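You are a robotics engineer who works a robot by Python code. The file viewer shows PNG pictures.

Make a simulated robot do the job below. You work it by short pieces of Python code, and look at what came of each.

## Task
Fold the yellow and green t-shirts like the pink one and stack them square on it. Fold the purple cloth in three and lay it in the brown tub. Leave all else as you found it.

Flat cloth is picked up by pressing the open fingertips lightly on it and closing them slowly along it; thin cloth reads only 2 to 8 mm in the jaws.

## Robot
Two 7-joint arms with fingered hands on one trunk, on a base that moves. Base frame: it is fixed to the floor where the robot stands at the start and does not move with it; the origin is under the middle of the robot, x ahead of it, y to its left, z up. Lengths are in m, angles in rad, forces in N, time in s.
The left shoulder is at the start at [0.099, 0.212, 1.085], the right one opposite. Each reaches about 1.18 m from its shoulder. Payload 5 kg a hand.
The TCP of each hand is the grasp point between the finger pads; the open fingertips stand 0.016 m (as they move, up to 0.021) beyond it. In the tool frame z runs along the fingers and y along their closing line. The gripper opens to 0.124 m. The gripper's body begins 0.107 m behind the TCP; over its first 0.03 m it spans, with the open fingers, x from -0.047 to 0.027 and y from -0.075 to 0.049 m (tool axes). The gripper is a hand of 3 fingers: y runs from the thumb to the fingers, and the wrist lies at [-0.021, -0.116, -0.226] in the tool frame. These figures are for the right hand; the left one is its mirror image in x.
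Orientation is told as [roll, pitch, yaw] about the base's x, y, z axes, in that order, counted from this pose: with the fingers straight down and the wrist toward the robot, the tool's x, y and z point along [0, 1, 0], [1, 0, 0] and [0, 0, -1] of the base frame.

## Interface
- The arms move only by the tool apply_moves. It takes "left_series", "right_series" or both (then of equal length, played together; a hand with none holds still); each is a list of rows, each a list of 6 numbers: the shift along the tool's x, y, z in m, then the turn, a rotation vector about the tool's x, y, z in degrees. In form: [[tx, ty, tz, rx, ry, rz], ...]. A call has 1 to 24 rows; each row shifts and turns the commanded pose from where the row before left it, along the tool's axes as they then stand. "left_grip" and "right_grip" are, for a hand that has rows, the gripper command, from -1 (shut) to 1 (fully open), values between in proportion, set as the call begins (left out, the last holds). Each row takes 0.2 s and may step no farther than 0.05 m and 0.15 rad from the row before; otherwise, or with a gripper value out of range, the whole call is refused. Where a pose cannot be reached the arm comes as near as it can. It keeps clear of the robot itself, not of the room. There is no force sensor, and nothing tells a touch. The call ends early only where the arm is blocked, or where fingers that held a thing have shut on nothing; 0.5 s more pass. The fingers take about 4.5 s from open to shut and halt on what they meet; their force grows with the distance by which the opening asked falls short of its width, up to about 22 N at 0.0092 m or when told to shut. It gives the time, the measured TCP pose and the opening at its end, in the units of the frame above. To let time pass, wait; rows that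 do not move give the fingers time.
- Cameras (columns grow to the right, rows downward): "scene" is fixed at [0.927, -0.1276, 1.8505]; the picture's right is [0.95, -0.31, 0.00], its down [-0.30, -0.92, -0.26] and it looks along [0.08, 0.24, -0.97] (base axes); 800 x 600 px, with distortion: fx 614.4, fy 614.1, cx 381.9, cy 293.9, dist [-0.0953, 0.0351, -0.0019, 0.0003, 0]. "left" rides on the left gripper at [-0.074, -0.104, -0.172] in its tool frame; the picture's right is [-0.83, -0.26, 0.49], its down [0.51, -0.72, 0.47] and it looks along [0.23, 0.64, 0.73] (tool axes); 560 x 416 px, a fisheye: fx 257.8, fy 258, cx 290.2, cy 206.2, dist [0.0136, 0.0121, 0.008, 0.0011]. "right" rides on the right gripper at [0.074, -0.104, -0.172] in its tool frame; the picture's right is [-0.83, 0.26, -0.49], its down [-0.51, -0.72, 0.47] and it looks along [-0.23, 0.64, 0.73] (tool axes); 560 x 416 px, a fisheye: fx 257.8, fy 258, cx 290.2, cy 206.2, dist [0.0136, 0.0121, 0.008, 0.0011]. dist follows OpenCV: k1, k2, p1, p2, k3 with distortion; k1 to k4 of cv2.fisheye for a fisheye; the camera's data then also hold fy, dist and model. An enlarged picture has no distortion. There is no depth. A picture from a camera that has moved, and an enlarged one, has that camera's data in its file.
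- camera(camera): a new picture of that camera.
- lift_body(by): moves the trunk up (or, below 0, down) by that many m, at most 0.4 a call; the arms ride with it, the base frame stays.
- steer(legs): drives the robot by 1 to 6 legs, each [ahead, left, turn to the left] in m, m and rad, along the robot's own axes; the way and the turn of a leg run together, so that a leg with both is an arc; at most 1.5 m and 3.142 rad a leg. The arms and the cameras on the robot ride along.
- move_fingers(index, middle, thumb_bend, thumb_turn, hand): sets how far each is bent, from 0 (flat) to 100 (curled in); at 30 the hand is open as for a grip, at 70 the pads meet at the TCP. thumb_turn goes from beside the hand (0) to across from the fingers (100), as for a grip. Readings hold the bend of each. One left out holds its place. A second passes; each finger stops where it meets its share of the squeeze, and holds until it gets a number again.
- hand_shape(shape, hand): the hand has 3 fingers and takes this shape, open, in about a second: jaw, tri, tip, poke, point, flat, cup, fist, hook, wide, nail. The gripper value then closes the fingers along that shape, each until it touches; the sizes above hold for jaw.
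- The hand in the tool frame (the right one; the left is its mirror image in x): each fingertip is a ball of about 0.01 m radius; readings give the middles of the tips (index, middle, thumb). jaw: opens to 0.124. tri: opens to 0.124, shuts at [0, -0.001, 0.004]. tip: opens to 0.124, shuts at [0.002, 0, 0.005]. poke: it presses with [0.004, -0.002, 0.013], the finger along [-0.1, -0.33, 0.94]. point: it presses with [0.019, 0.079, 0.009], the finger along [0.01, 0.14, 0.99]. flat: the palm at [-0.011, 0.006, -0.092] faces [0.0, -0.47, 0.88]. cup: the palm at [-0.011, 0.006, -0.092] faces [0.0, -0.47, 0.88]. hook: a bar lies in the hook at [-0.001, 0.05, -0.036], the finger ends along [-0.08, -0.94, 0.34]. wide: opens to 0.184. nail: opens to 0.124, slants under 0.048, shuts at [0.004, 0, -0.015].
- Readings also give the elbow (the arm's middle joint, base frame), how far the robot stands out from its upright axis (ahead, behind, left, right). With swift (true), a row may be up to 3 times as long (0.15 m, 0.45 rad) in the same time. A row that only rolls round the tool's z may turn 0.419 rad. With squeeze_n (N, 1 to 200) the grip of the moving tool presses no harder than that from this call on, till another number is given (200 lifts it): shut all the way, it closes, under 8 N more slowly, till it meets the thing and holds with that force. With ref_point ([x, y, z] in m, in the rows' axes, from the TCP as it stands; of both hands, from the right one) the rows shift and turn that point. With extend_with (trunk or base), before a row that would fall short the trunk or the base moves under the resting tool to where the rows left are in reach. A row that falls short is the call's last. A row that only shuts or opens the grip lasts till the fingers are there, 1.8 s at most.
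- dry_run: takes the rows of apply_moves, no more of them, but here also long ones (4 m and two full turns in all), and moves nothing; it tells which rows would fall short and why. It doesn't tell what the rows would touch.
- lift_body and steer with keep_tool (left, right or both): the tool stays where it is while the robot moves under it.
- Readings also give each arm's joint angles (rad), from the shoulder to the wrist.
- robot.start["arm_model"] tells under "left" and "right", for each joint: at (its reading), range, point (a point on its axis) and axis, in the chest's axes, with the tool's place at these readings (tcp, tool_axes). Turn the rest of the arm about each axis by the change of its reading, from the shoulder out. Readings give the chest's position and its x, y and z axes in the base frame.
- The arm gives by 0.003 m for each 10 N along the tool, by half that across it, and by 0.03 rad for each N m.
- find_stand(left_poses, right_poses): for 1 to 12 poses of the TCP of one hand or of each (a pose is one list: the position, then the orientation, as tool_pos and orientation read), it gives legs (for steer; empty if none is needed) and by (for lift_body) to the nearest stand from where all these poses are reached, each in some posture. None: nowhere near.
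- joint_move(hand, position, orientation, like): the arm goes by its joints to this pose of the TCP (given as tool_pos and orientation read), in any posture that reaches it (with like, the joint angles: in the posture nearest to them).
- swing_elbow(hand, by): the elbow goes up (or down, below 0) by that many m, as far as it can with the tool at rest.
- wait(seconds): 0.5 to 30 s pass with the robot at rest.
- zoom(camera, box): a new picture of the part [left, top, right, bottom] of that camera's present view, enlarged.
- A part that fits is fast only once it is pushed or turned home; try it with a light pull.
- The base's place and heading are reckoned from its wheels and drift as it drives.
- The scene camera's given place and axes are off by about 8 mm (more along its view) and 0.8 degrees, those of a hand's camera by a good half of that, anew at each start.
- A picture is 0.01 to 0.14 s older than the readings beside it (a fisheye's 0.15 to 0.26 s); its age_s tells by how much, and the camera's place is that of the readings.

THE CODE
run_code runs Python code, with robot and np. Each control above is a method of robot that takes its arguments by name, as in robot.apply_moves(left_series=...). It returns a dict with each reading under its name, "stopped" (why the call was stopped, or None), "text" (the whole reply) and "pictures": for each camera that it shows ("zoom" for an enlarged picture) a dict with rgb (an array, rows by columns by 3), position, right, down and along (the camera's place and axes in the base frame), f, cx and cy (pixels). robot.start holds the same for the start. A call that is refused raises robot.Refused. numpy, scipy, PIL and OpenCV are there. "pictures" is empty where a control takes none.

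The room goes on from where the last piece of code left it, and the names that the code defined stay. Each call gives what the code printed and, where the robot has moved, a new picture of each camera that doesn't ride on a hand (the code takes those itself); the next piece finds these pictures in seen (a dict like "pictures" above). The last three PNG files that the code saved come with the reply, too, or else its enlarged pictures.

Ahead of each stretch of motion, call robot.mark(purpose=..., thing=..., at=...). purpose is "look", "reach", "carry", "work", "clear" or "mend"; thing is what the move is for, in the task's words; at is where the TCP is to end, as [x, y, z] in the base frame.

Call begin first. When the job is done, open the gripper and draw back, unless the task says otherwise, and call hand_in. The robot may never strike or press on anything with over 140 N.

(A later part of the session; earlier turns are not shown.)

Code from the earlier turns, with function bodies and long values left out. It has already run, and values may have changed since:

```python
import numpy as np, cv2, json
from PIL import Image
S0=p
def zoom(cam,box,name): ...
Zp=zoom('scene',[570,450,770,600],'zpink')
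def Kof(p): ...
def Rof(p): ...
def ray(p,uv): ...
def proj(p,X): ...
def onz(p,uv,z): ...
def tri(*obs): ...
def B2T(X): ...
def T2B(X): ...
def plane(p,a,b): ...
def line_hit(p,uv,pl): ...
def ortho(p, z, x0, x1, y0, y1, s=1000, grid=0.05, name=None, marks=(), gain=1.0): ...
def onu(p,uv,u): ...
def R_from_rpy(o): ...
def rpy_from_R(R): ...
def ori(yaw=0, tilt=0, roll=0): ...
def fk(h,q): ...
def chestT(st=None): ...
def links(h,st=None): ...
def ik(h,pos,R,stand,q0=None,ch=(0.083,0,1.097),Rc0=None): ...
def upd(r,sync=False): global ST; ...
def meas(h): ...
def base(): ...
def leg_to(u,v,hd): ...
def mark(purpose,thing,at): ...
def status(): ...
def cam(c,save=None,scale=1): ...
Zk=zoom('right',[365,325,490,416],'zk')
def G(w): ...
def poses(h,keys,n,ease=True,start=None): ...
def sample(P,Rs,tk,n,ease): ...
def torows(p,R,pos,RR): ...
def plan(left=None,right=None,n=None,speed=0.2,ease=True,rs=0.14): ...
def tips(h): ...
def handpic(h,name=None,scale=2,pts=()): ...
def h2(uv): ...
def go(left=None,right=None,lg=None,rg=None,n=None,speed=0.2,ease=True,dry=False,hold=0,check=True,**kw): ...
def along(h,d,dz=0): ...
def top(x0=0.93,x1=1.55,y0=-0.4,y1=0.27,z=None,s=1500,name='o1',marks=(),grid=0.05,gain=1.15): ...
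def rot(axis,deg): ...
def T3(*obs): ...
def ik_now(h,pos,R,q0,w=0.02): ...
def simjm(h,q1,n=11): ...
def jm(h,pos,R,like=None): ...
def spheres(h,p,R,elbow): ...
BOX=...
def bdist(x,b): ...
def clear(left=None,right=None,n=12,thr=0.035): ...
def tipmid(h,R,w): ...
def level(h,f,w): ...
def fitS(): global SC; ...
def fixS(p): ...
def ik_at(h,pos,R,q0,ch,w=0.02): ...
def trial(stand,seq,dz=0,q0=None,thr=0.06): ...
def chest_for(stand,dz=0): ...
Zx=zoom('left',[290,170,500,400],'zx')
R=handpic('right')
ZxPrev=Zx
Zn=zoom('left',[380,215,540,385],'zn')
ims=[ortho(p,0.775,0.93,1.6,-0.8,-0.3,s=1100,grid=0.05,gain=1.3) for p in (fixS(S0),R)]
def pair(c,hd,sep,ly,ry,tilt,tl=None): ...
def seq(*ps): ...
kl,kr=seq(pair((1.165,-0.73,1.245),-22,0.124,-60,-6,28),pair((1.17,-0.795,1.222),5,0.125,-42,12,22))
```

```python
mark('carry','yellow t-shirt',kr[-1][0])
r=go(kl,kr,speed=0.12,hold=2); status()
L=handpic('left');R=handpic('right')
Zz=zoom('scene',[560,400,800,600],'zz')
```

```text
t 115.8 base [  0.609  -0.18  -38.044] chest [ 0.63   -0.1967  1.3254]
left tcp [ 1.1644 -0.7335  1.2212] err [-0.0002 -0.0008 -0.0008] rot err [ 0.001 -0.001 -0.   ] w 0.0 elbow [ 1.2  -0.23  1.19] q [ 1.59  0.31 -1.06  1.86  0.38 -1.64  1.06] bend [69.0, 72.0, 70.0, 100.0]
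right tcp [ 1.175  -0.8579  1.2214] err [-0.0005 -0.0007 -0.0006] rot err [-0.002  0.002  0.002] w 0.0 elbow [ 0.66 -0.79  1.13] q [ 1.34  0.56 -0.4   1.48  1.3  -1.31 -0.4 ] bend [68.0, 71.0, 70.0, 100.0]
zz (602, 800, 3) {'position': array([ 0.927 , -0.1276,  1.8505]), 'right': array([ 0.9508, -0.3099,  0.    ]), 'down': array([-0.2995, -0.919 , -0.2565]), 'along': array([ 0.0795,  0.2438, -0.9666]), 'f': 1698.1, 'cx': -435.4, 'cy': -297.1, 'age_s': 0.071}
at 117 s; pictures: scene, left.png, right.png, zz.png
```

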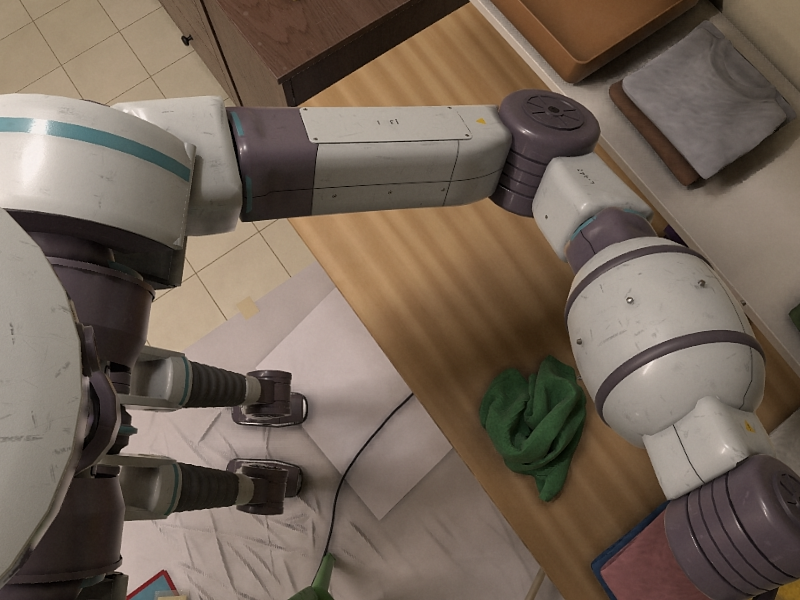

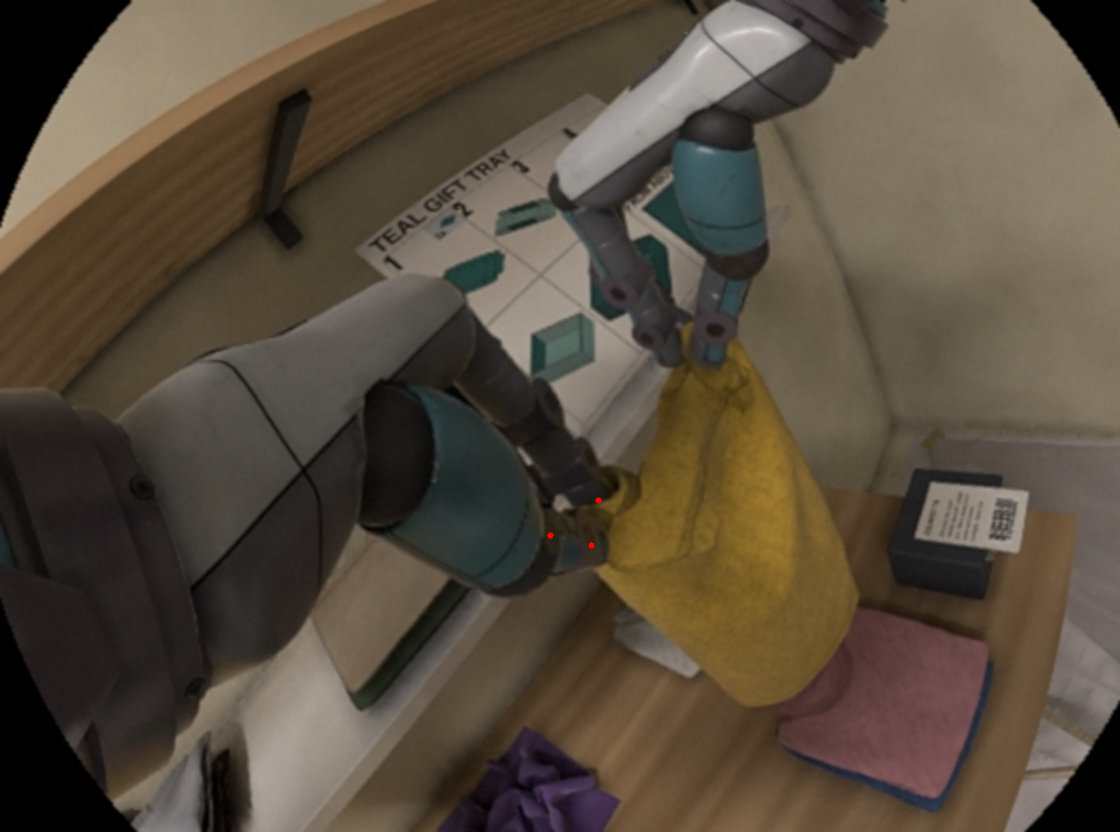

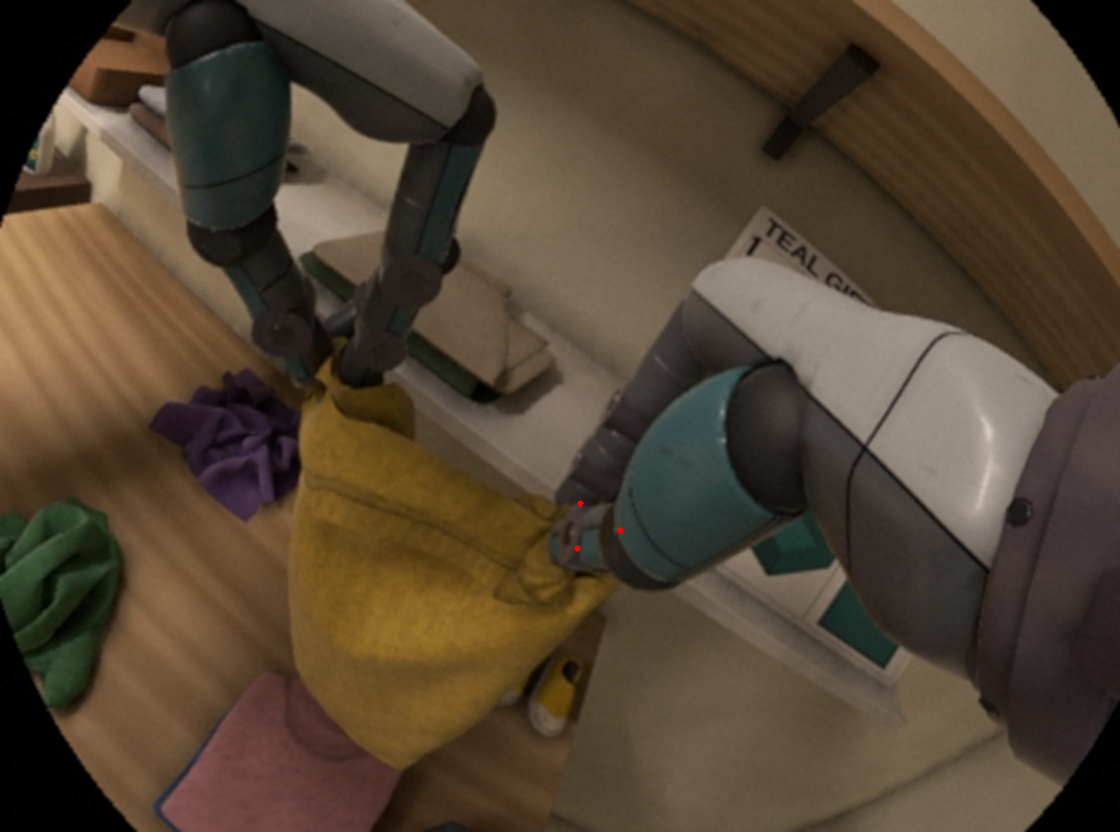

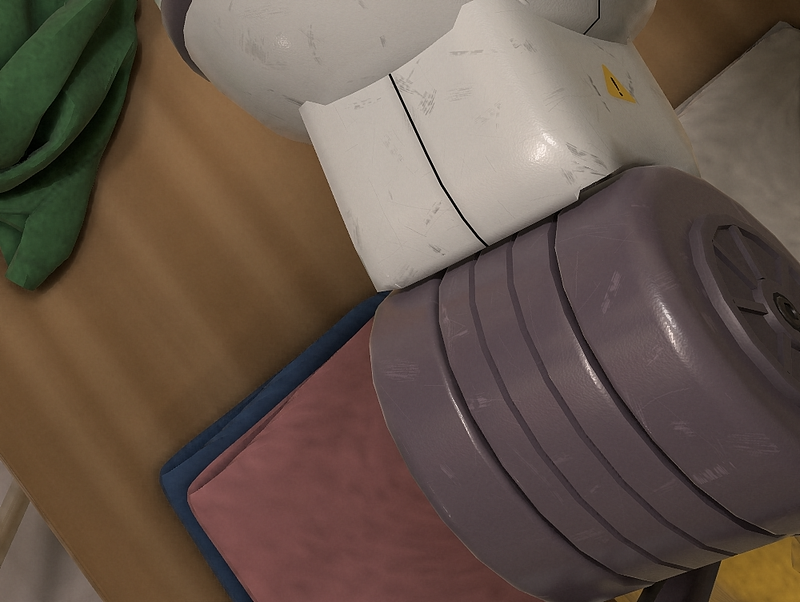

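```python
Zx=zoom('left',[330,230,520,416],'zx'); Zy=zoom('right',[60,270,270,416],'zy')
ims=[ortho(p,z,0.98,1.36,-0.98,-0.62,s=1700,grid=0.02,gain=1.4) for z in (0.81,0.85) for p in (Zx,Zy)]
Image.fromarray(np.vstack([np.hstack(ims[:2]),np.hstack(ims[2:])])).save('o1.png')
```

```text
zx (560, 560, 3) {'position': array([ 1.1535, -0.3536,  1.3425]), 'right': array([-0.4007, -0.7289, -0.5551]), 'down': array([-0.2338,  0.6671, -0.7072]), 'along': array([ 0.8858, -0.1536, -0.4378]), 'f': 273.0, 'cx': -25.7, 'cy': -25.7, 'age_s': 0.212}
zy (560, 560, 3) {'position': array([ 1.2007, -0.4851,  1.3412]), 'right': array([ 0.4578, -0.6937,  0.556 ]), 'down': array([-0.181 , -0.685 , -0.7056]), 'along': array([ 0.8705,  0.2225, -0.4391]), 'f': 271.3, 'cx': 581.6, 'cy': -21.9, 'age_s': 0.186}
at 118 s; pictures: zx.png, zy.png, o1.png
```

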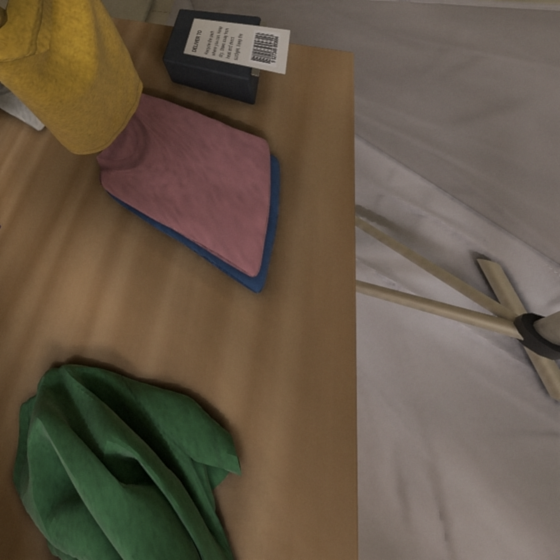

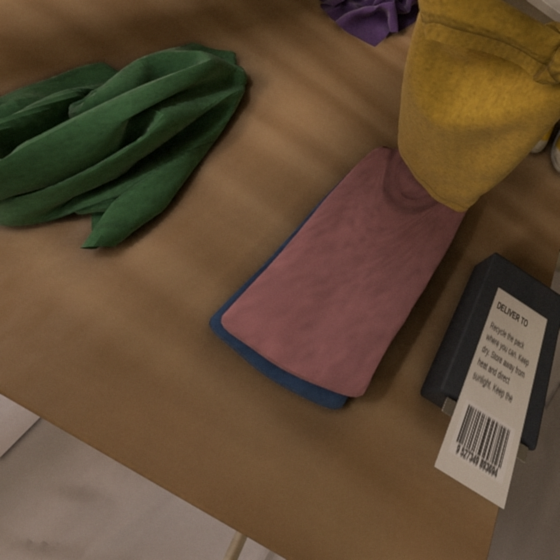

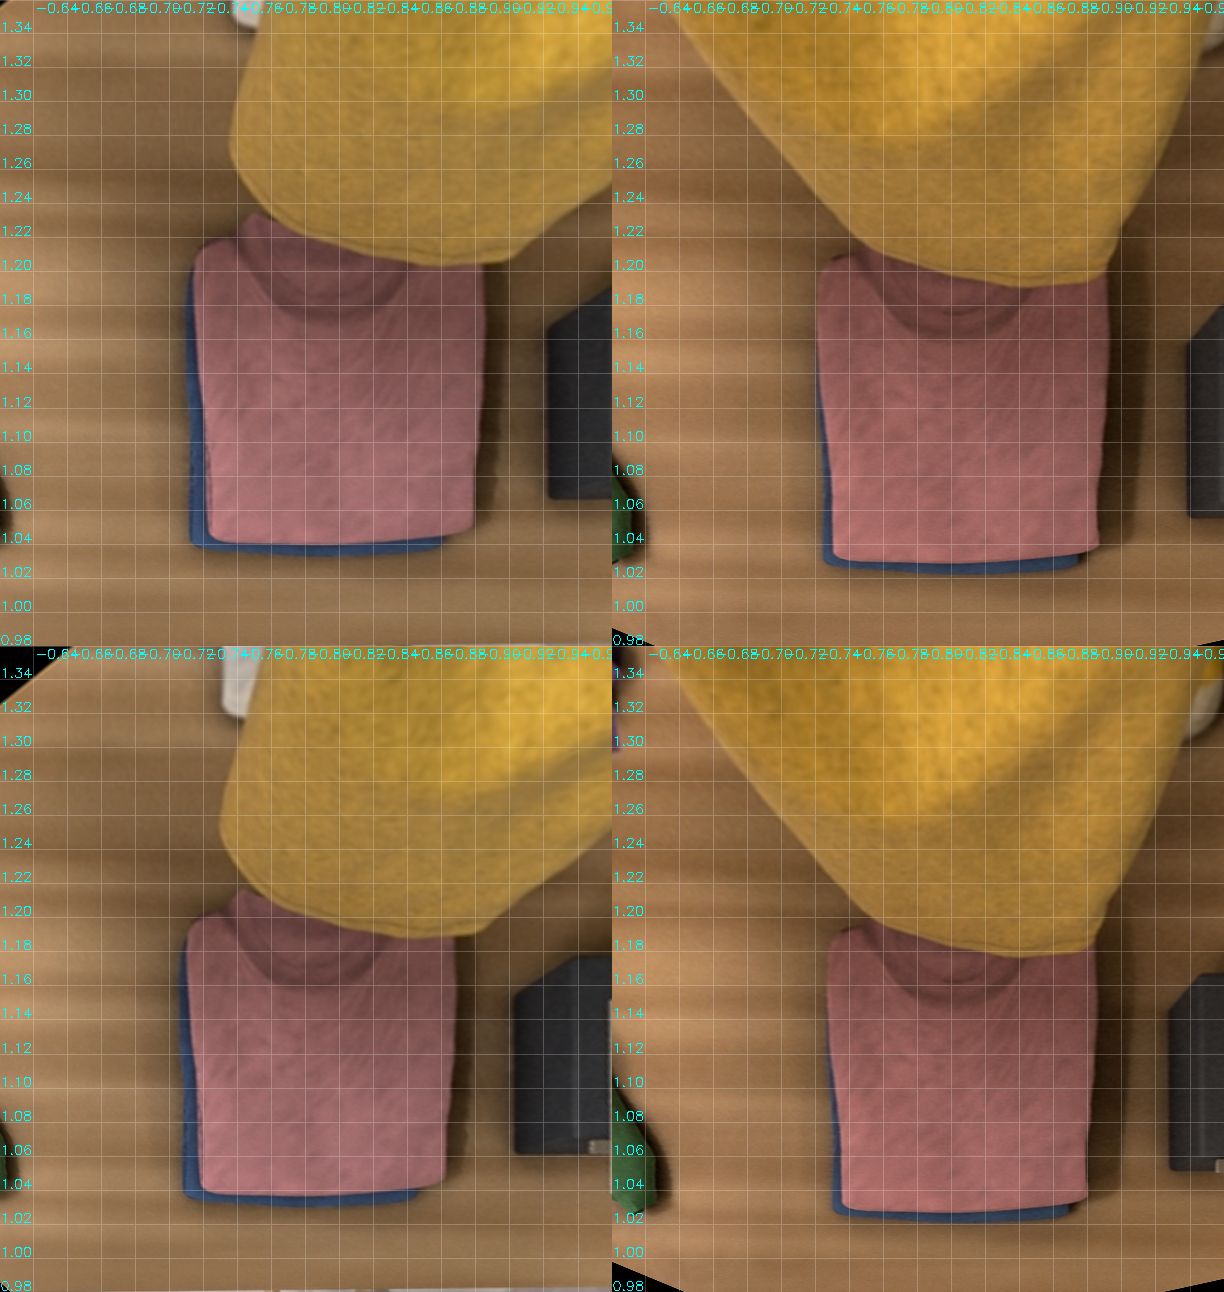

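```python
kl,kr=seq(pair((1.19,-0.797,1.198),6,0.125,-44,10,22),pair((1.172,-0.798,1.168),5,0.125,-50,3,22),pair((1.11,-0.80,1.115),3,0.125,-64,-12,19),pair((1.06,-0.802,1.072),0,0.125,-75,-24,16))
clear(kl,kr,thr=0.08)
mark('carry','yellow t-shirt',kr[-1][0])
r=go(kl,kr,speed=0.09); status()
L=handpic('left');R=handpic('right')
Zz=zoom('scene',[560,400,800,600],'zz')
```

```text
left end q [ 1.42  0.39 -1.16  1.92  0.61 -1.19  0.74] elbow [ 1.19 -0.17  1.12]
right end q [ 0.93  0.7  -0.34  1.93  0.69 -1.27  0.31] elbow [ 0.52 -0.76  1.03]
clear N 12 {('right', 'fore2', 'pole'): (0.071, 0), ('LR', 'knuckle', 'knuckle'): (0.066, 11), ('LR', 'knuckle', 'palm'): (0.048, 11), ('LR', 'palm', 'cam'): (0.052, 11), ('LR', 'knuckle', 'thumbbase'): (0.066, 11), ('LR', 'knuckle', 'cam'): (0.067, 11), ('LR', 'cam', 'cam'): (0.077, 11)}
t 121.0 base [  0.609  -0.18  -38.044] chest [ 0.6305 -0.1966  1.3249]
left tcp [ 1.06   -0.7401  1.0712] err [ 0.     -0.0006 -0.0008] rot err [-0.     0.002 -0.003] w 0.0 elbow [ 1.19 -0.17  1.12] q [ 1.43  0.4  -1.16  1.92  0.61 -1.19  0.74] bend [69.0, 72.0, 70.0, 100.0]
right tcp [ 1.0599 -0.865   1.0717] err [-0.0001 -0.0005 -0.0003] rot err [0.001 0.002 0.001] w 0.0 elbow [ 0.51 -0.76  1.03] q [ 0.94  0.72 -0.36  1.93  0.7  -1.26  0.32] bend [68.0, 71.0, 70.0, 100.0]
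zz (602, 800, 3) {'position': array([ 0.927 , -0.1276,  1.8505]), 'right': array([ 0.9508, -0.3099,  0.    ]), 'down': array([-0.2995, -0.919 , -0.2565]), 'along': array([ 0.0795,  0.2438, -0.9666]), 'f': 1698.1, 'cx': -435.4, 'cy': -297.1, 'age_s': 0.064}
at 122 s; pictures: scene, left.png, right.png, zz.png
```

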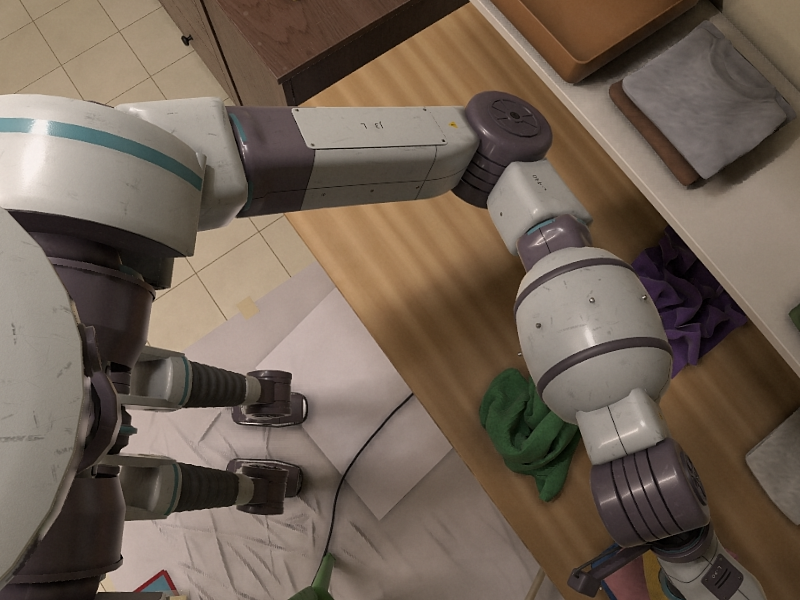

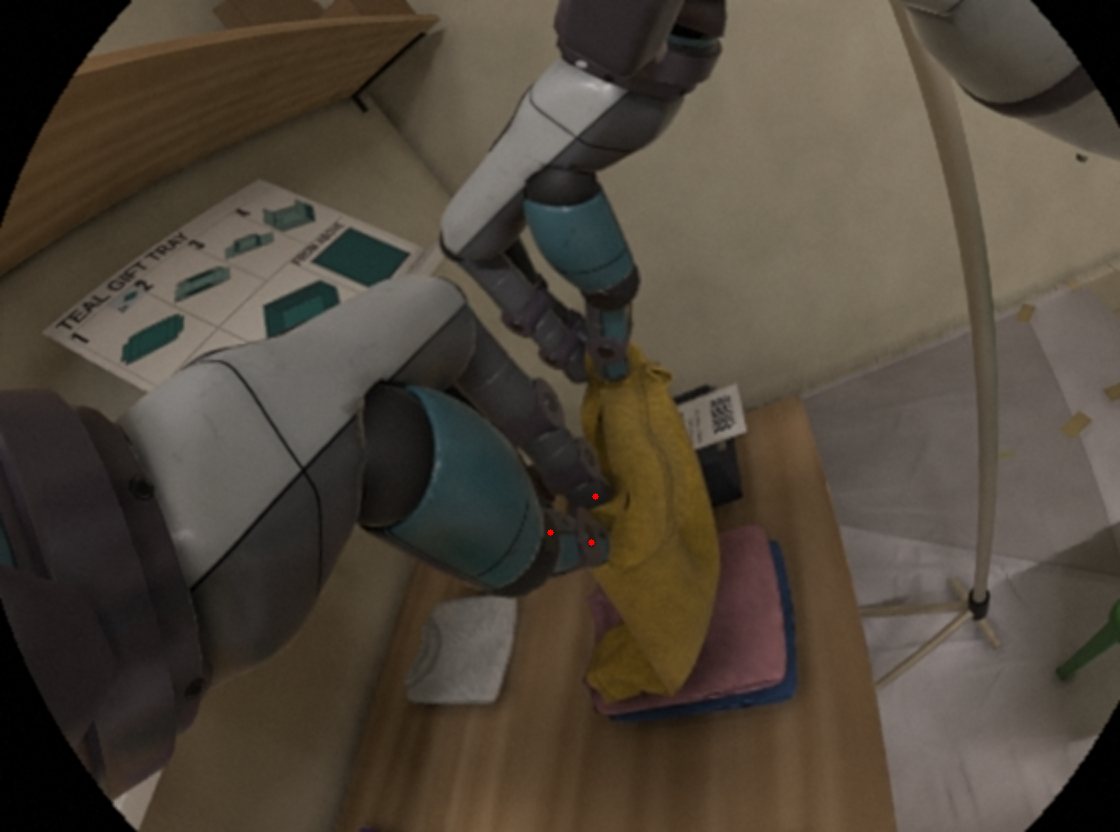

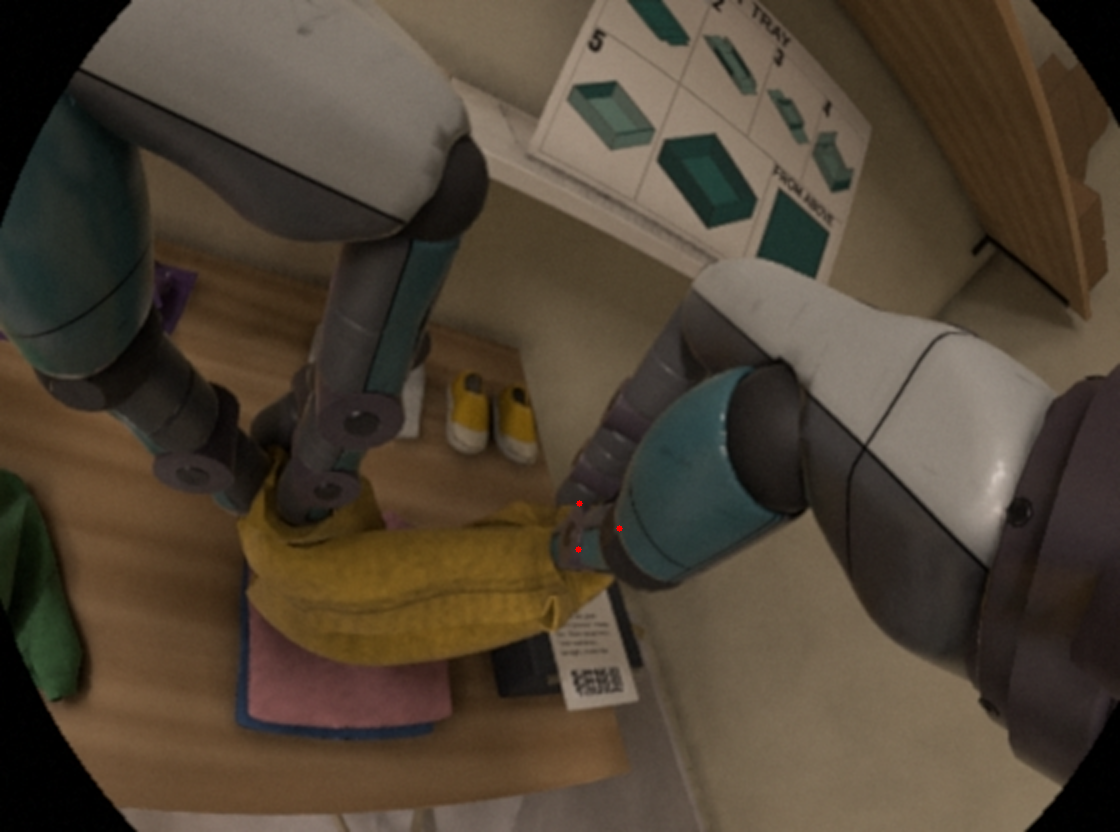

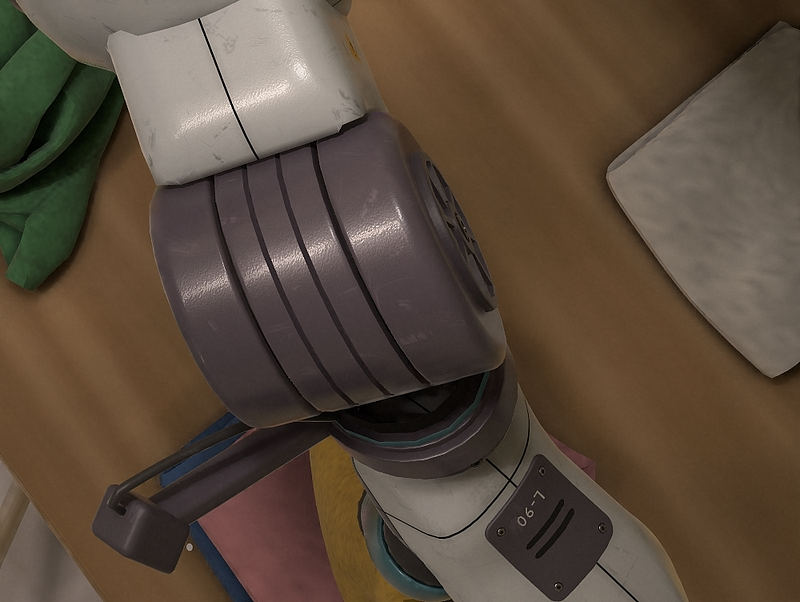

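```python
Zx=zoom('left',[275,240,410,375],'zx')
ortho(Zx,0.815,0.98,1.30,-0.96,-0.66,s=2200,grid=0.02,gain=1.6,name='o1');
```

```text
zx (560, 560, 3) {'position': array([ 1.0918, -0.3054,  1.2086]), 'right': array([-0.7658, -0.3436, -0.5436]), 'down': array([ 0.1291,  0.7459, -0.6534]), 'along': array([ 0.63  , -0.5705, -0.5269]), 'f': 809.7, 'cx': 70.8, 'cy': -107.0, 'age_s': 0.198}
at 122 s; pictures: zx.png, o1.png
```

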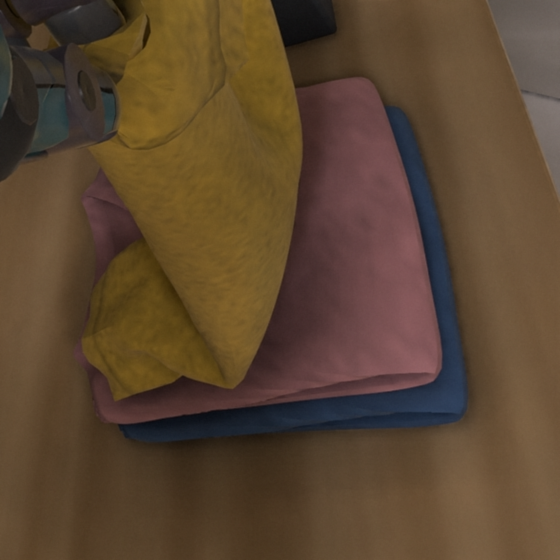

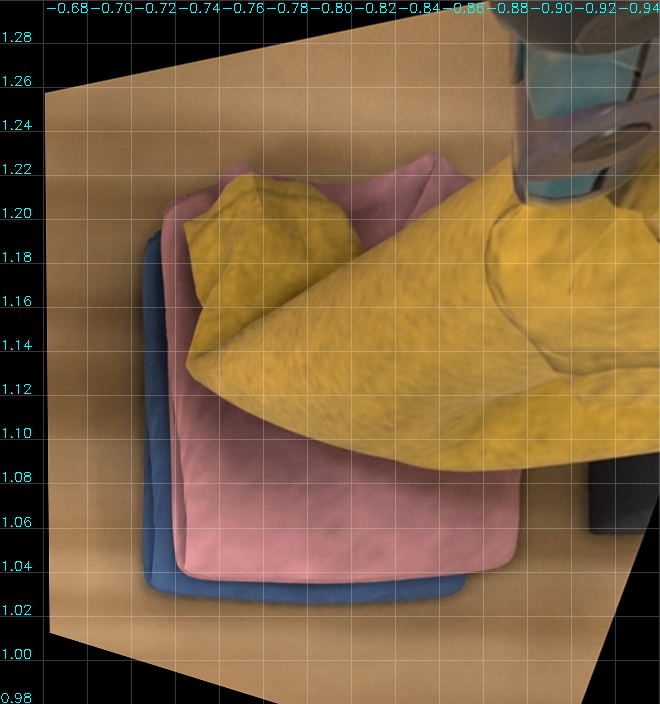

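```python
kl,kr=seq(pair((1.01,-0.803,1.028),0,0.125,-80,-29,14),pair((0.982,-0.803,0.998),0,0.125,-82,-31,12))
clear(kl,kr,thr=0.05)
mark('work','yellow t-shirt',kr[-1][0])
r=go(kl,kr,speed=0.1); status()
Zx=zoom('left',[230,200,420,390],'zx')
kl,kr=seq(pair((1.03,-0.803,0.995),0,0.125,-78,-26,8),pair((1.10,-0.803,0.962),0,0.125,-68,-14,2),pair((1.155,-0.803,0.905),0,0.125,-58,-2,-6),pair((1.175,-0.803,0.865),0,0.125,-54,4,-10))
clear(kl,kr,thr=0.05)
```

```text
left end q [ 1.36  0.34 -1.25  1.92  0.59 -1.16  0.71] elbow [ 1.17 -0.19  1.09]
right end q [ 0.72  0.81 -0.29  2.03  0.62 -1.25  0.44] elbow [ 0.43 -0.74  1.02]
clear N 12 {('LR', 'knuckle', 'palm'): (0.034, 11), ('LR', 'palm', 'cam'): (0.034, 11)}
t 123.4 base [  0.609  -0.18  -38.044] chest [ 0.63   -0.1965  1.3256]
left tcp [ 0.9819 -0.7409  0.9976] err [-0.0001 -0.0004 -0.0004] rot err [0.001 0.005 0.   ] w 0.0 elbow [ 1.17 -0.19  1.09] q [ 1.36  0.34 -1.25  1.92  0.59 -1.16  0.71] bend [69.0, 72.0, 70.0, 100.0]
right tcp [ 0.9823 -0.8657  0.9976] err [ 0.0003 -0.0002 -0.0004] rot err [-0.    -0.     0.001] w 0.0 elbow [ 0.43 -0.74  1.02] q [ 0.72  0.8  -0.29  2.03  0.62 -1.25  0.44] bend [68.0, 71.0, 70.0, 100.0]
zx (560, 560, 3) {'position': array([ 1.0334, -0.3225,  1.1457]), 'right': array([-0.8192, -0.2153, -0.5314]), 'down': array([ 0.1963,  0.7655, -0.6127]), 'along': array([ 0.5387, -0.6064, -0.5849]), 'f': 580.0, 'cx': 169.7, 'cy': 15.0, 'age_s': 0.197}
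left end q [ 1.38  0.26 -1.23  1.37  0.72 -1.29  0.76] elbow [ 1.16 -0.22  1.1 ]
right end q [ 1.2   0.42 -0.65  1.15  0.93 -1.31 -0.39] elbow [ 0.69 -0.73  1.06]
clear N 12 {('LR', 'palm', 'cam'): (0.035, 0), ('LR', 'knuckle', 'palm'): (0.035, 0), ('LR', 'knuckle', 'knuckle'): (0.03, 11), ('LR', 'cam', 'cam'): (0.032, 11)}
at 124 s; pictures: scene, zx.png
```

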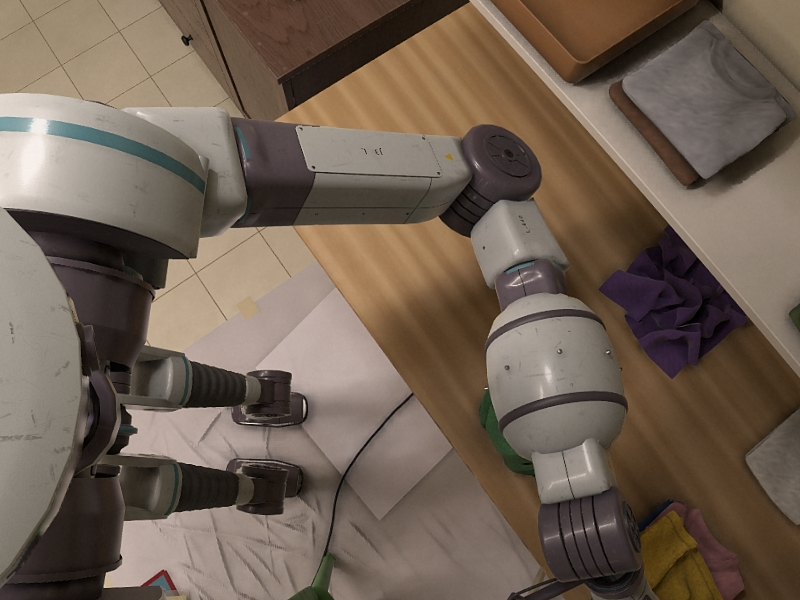

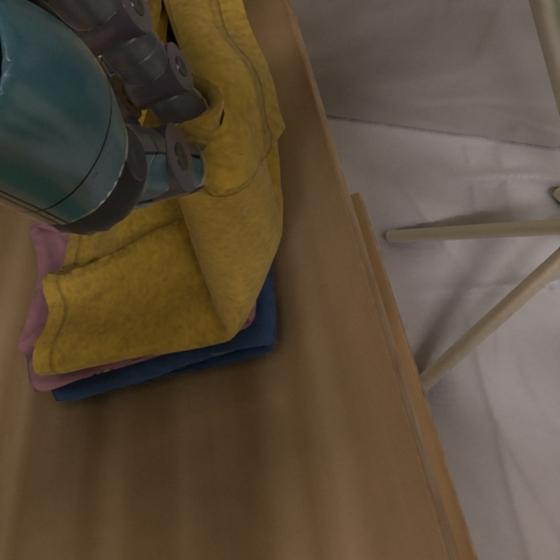

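```python
ortho(Zx,0.818,0.98,1.30,-0.96,-0.66,s=2200,grid=0.02,gain=1.6,name='o1');
Zz=zoom('scene',[600,480,780,600],'zz')
R=handpic('right')
```

```text
zz (602, 800, 3) {'position': array([ 0.927 , -0.1276,  1.8505]), 'right': array([ 0.9508, -0.3099,  0.    ]), 'down': array([-0.2995, -0.919 , -0.2565]), 'along': array([ 0.0795,  0.2438, -0.9666]), 'f': 2486.9, 'cx': -901.4, 'cy': -741.2, 'age_s': 0.062}
at 124 s; pictures: o1.png, zz.png, right.png
```

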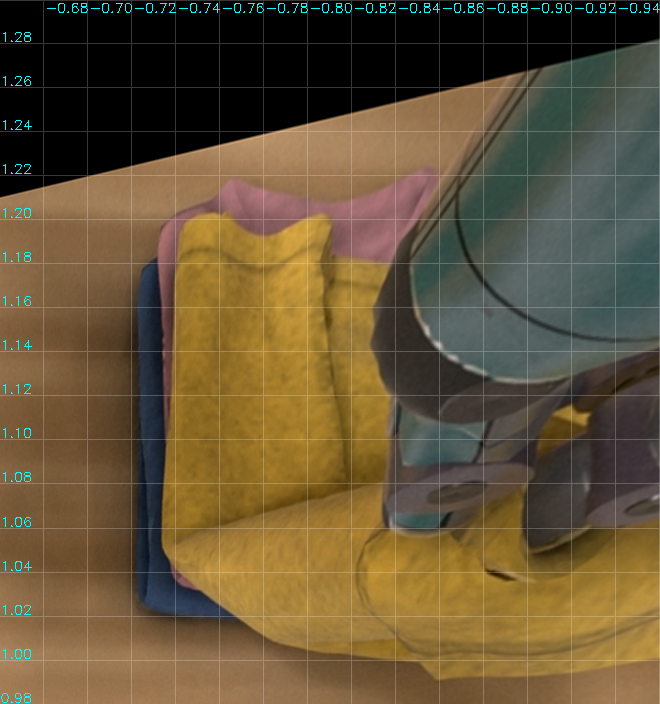

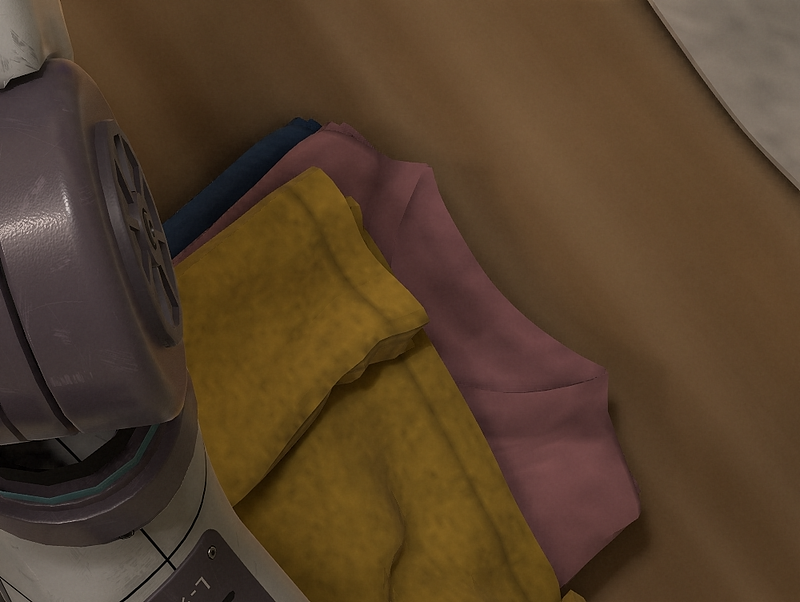

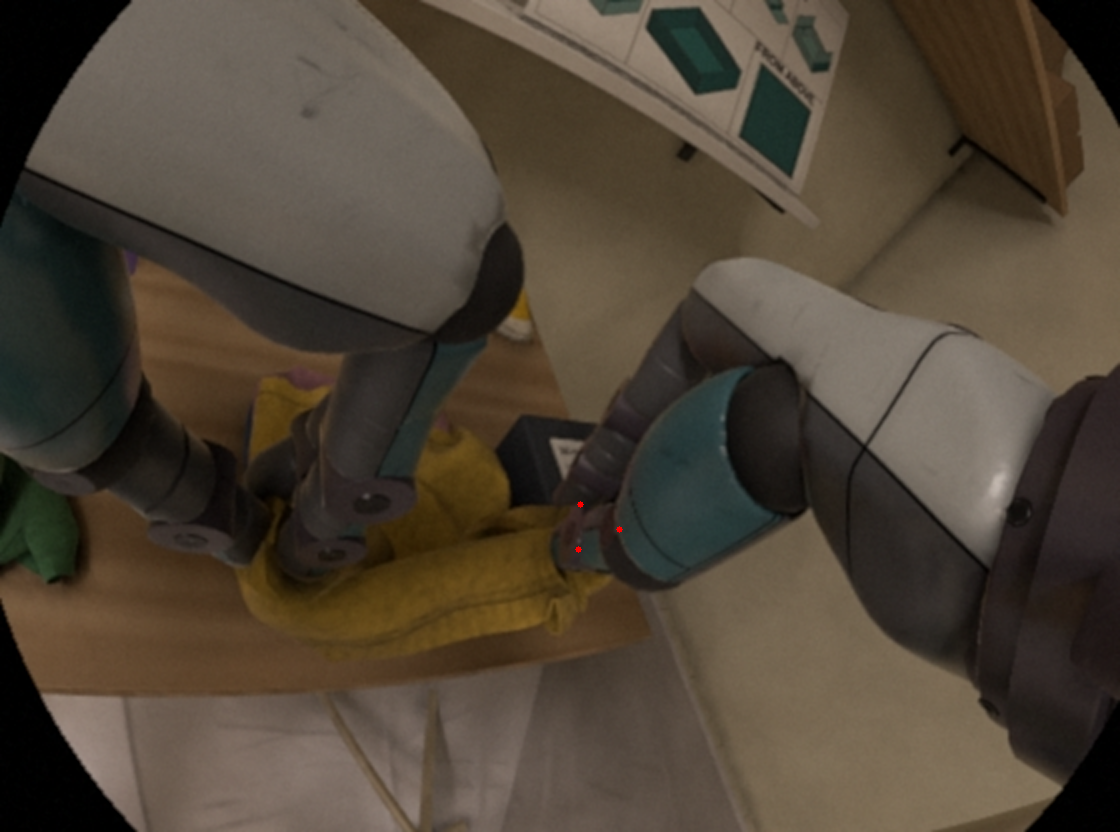

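```python
Zy=zoom('right',[180,190,290,300],'zy')
ortho(Zy,0.818,0.98,1.30,-1.0,-0.70,s=2200,grid=0.02,gain=1.8,name='o1');
Zz=zoom('scene',[660,530,780,600],'zz')
```

```text
zy (560, 560, 3) {'position': array([ 1.0794, -0.4314,  1.1436]), 'right': array([-0.0464, -0.8421,  0.5372]), 'down': array([-0.7116, -0.3496, -0.6095]), 'along': array([ 0.7011, -0.4105, -0.5831]), 'f': 1180.7, 'cx': 561.0, 'cy': 80.5, 'age_s': 0.203}
zz (602, 800, 3) {'position': array([ 0.927 , -0.1276,  1.8505]), 'right': array([ 0.9508, -0.3099,  0.    ]), 'down': array([-0.2995, -0.919 , -0.2565]), 'along': array([ 0.0795,  0.2438, -0.9666]), 'f': 3695.2, 'cx': -1728.0, 'cy': -1410.0, 'age_s': 0.062}
at 124 s; pictures: zy.png, o1.png, zz.png
```

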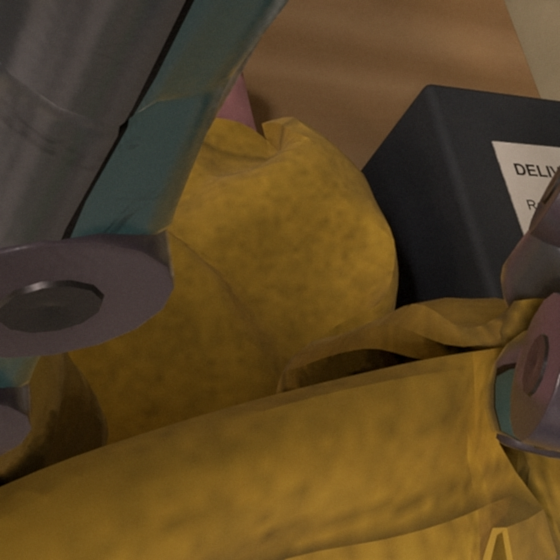

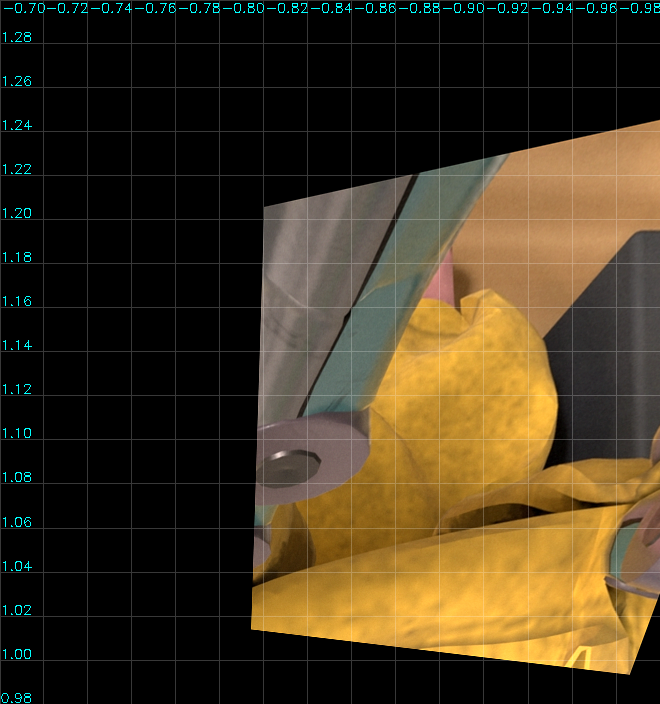

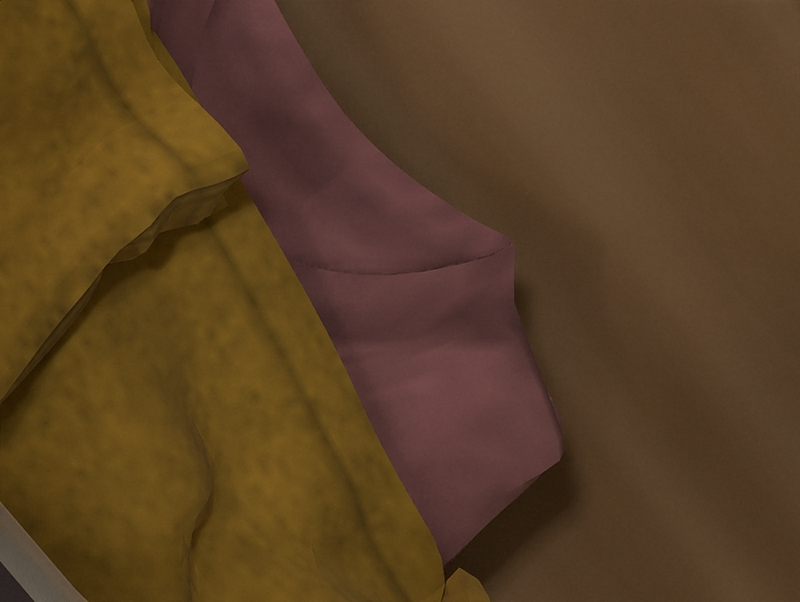

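```python
kl,kr=seq(pair((1.05,-0.80,1.07),5,0.125,-74,-23,16),pair((1.13,-0.795,1.16),20,0.125,-55,-5,20),pair((1.18,-0.795,1.225),40,0.125,-36,13,22))
clear(kl,kr,thr=0.08)
mark('mend','yellow t-shirt',kr[-1][0])
r=go(kl,kr,speed=0.12,hold=3); status()
L=handpic('left');R=handpic('right')
ims=[ortho(p,0.85,0.98,1.36,-0.98,-0.62,s=1700,grid=0.02,gain=1.4) for p in (L,R)]
Image.fromarray(np.hstack(ims)).save('o1.png')
```

```text
left end q [ 1.61  0.23 -1.09  1.82  0.32 -1.76  1.15] elbow [ 1.18 -0.26  1.2 ]
right end q [ 1.39  0.47 -0.43  1.4   1.26 -1.3  -0.41] elbow [ 0.7  -0.78  1.14]
clear N 12 {('LR', 'palm', 'cam'): (0.036, 0), ('LR', 'knuckle', 'palm'): (0.036, 0), ('LR', 'knuckle', 'knuckle'): (0.063, 0), ('LR', 'knuckle', 'cam'): (0.053, 0), ('LR', 'knuckle', 'thumbbase'): (0.053, 0), ('LR', 'cam', 'cam'): (0.074, 0), ('LR', 'thumbbase', 'cam'): (0.08, 0), ('LR', 'cam', 'fore1'): (0.075, 11), ('LR', 'cam', 'fore2'): (0.077, 11)}
t 127.4 base [  0.609  -0.18  -38.044] chest [ 0.6303 -0.197   1.3243]
left tcp [ 1.1395 -0.7475  1.2246] err [-0.0003 -0.0004 -0.0004] rot err [ 0.001  0.002 -0.005] w 0.0 elbow [ 1.18 -0.26  1.2 ] q [ 1.61  0.23 -1.09  1.82  0.32 -1.76  1.14] bend [69.0, 72.0, 70.0, 100.0]
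right tcp [ 1.2201 -0.8429  1.2252] err [-0.0001 -0.      0.0002] rot err [ 0.    -0.002 -0.001] w 0.0 elbow [ 0.7  -0.78  1.14] q [ 1.4   0.48 -0.44  1.4   1.27 -1.29 -0.41] bend [68.0, 71.0, 70.0, 100.0]
at 128 s; pictures: scene, left.png, right.png, o1.png
```

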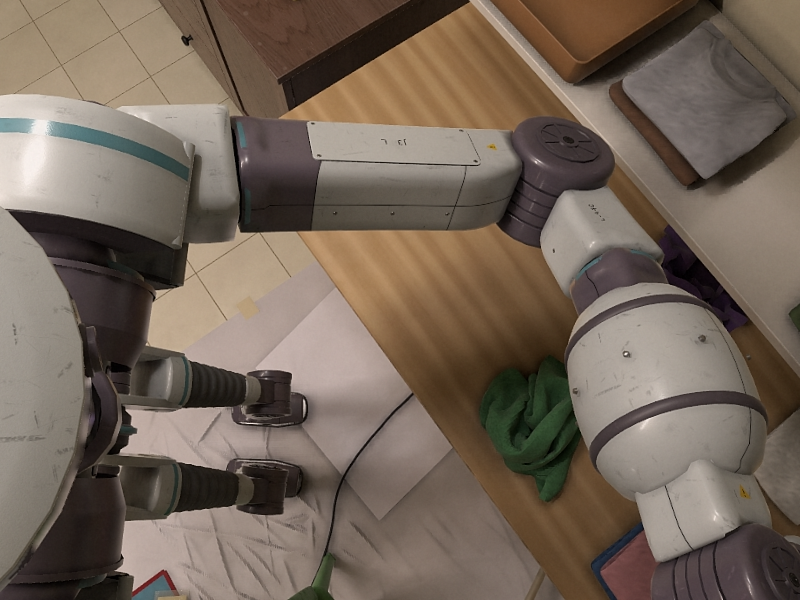

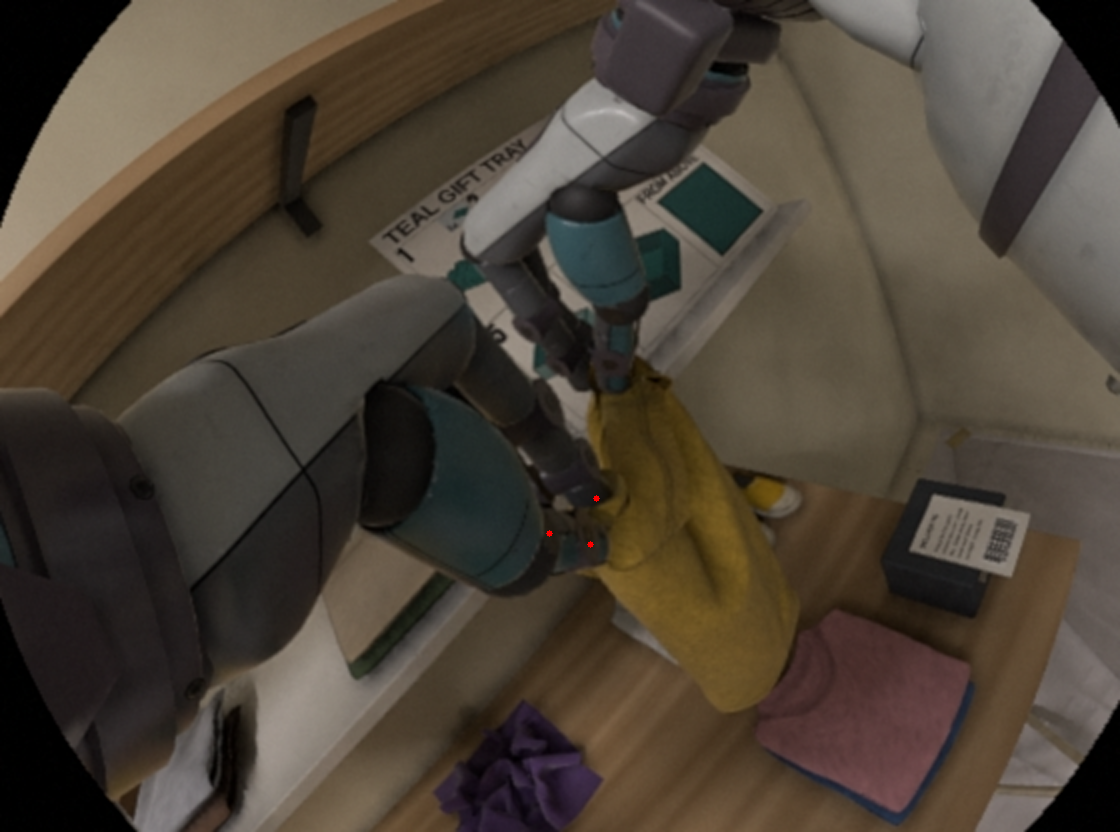

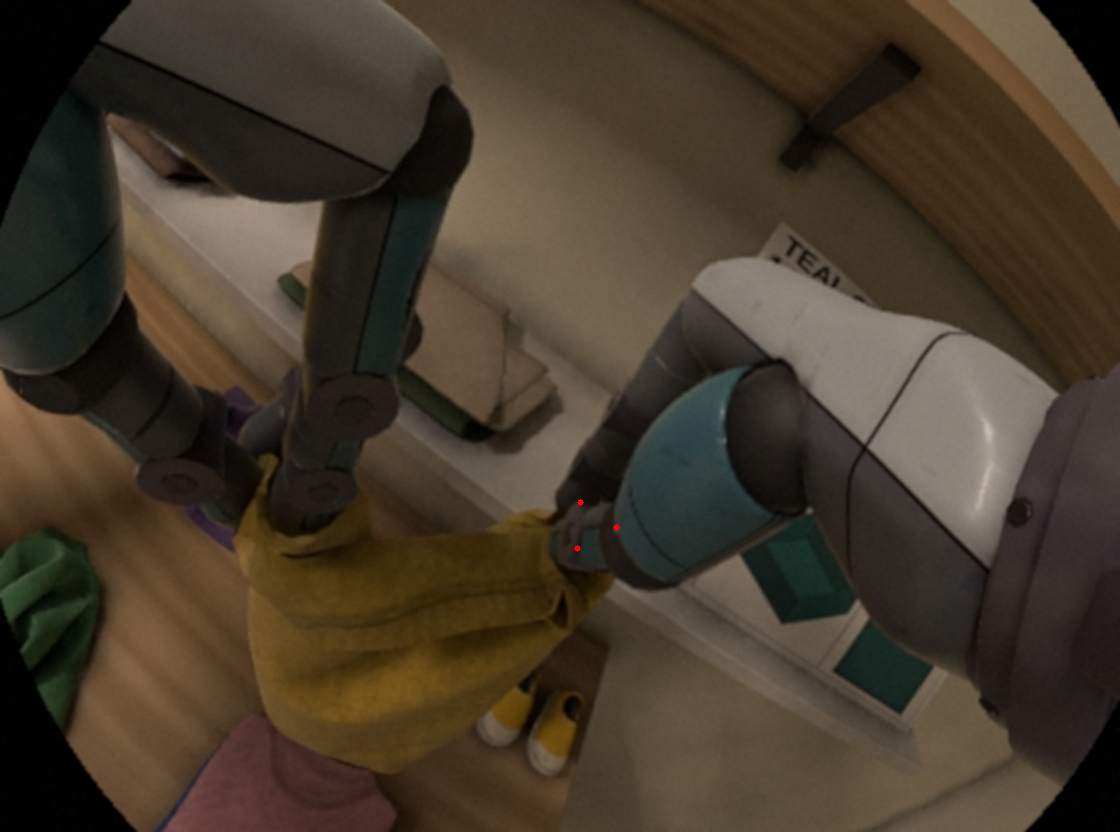

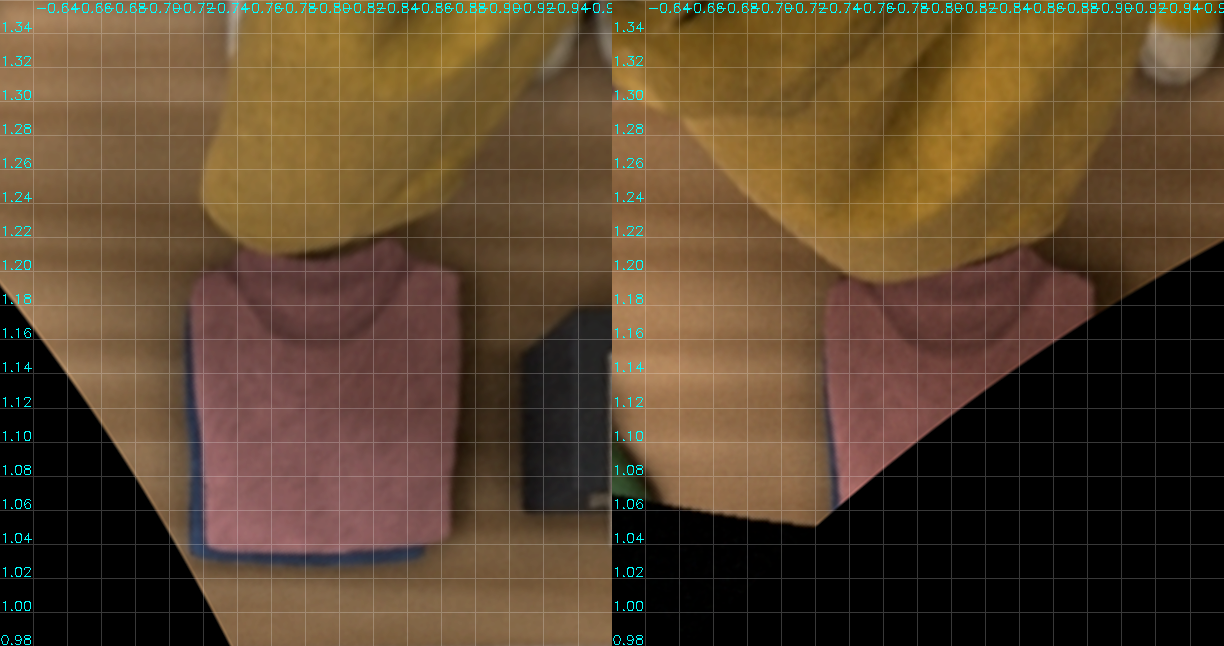

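```python
def zoomg(cam_,box,name,gain=1.8):
    p=robot.zoom(camera=cam_,box=box)['pictures']['zoom']
    Image.fromarray(np.clip(p['rgb'].astype(float)*gain,0,255).astype(np.uint8)).save(name+'.png'); return p
Zy=zoomg('right',[165,310,265,400],'zy')
Zx=zoomg('left',[330,255,420,365],'zx')
```

```text
at 128 s; pictures: zy.png, zx.png
```

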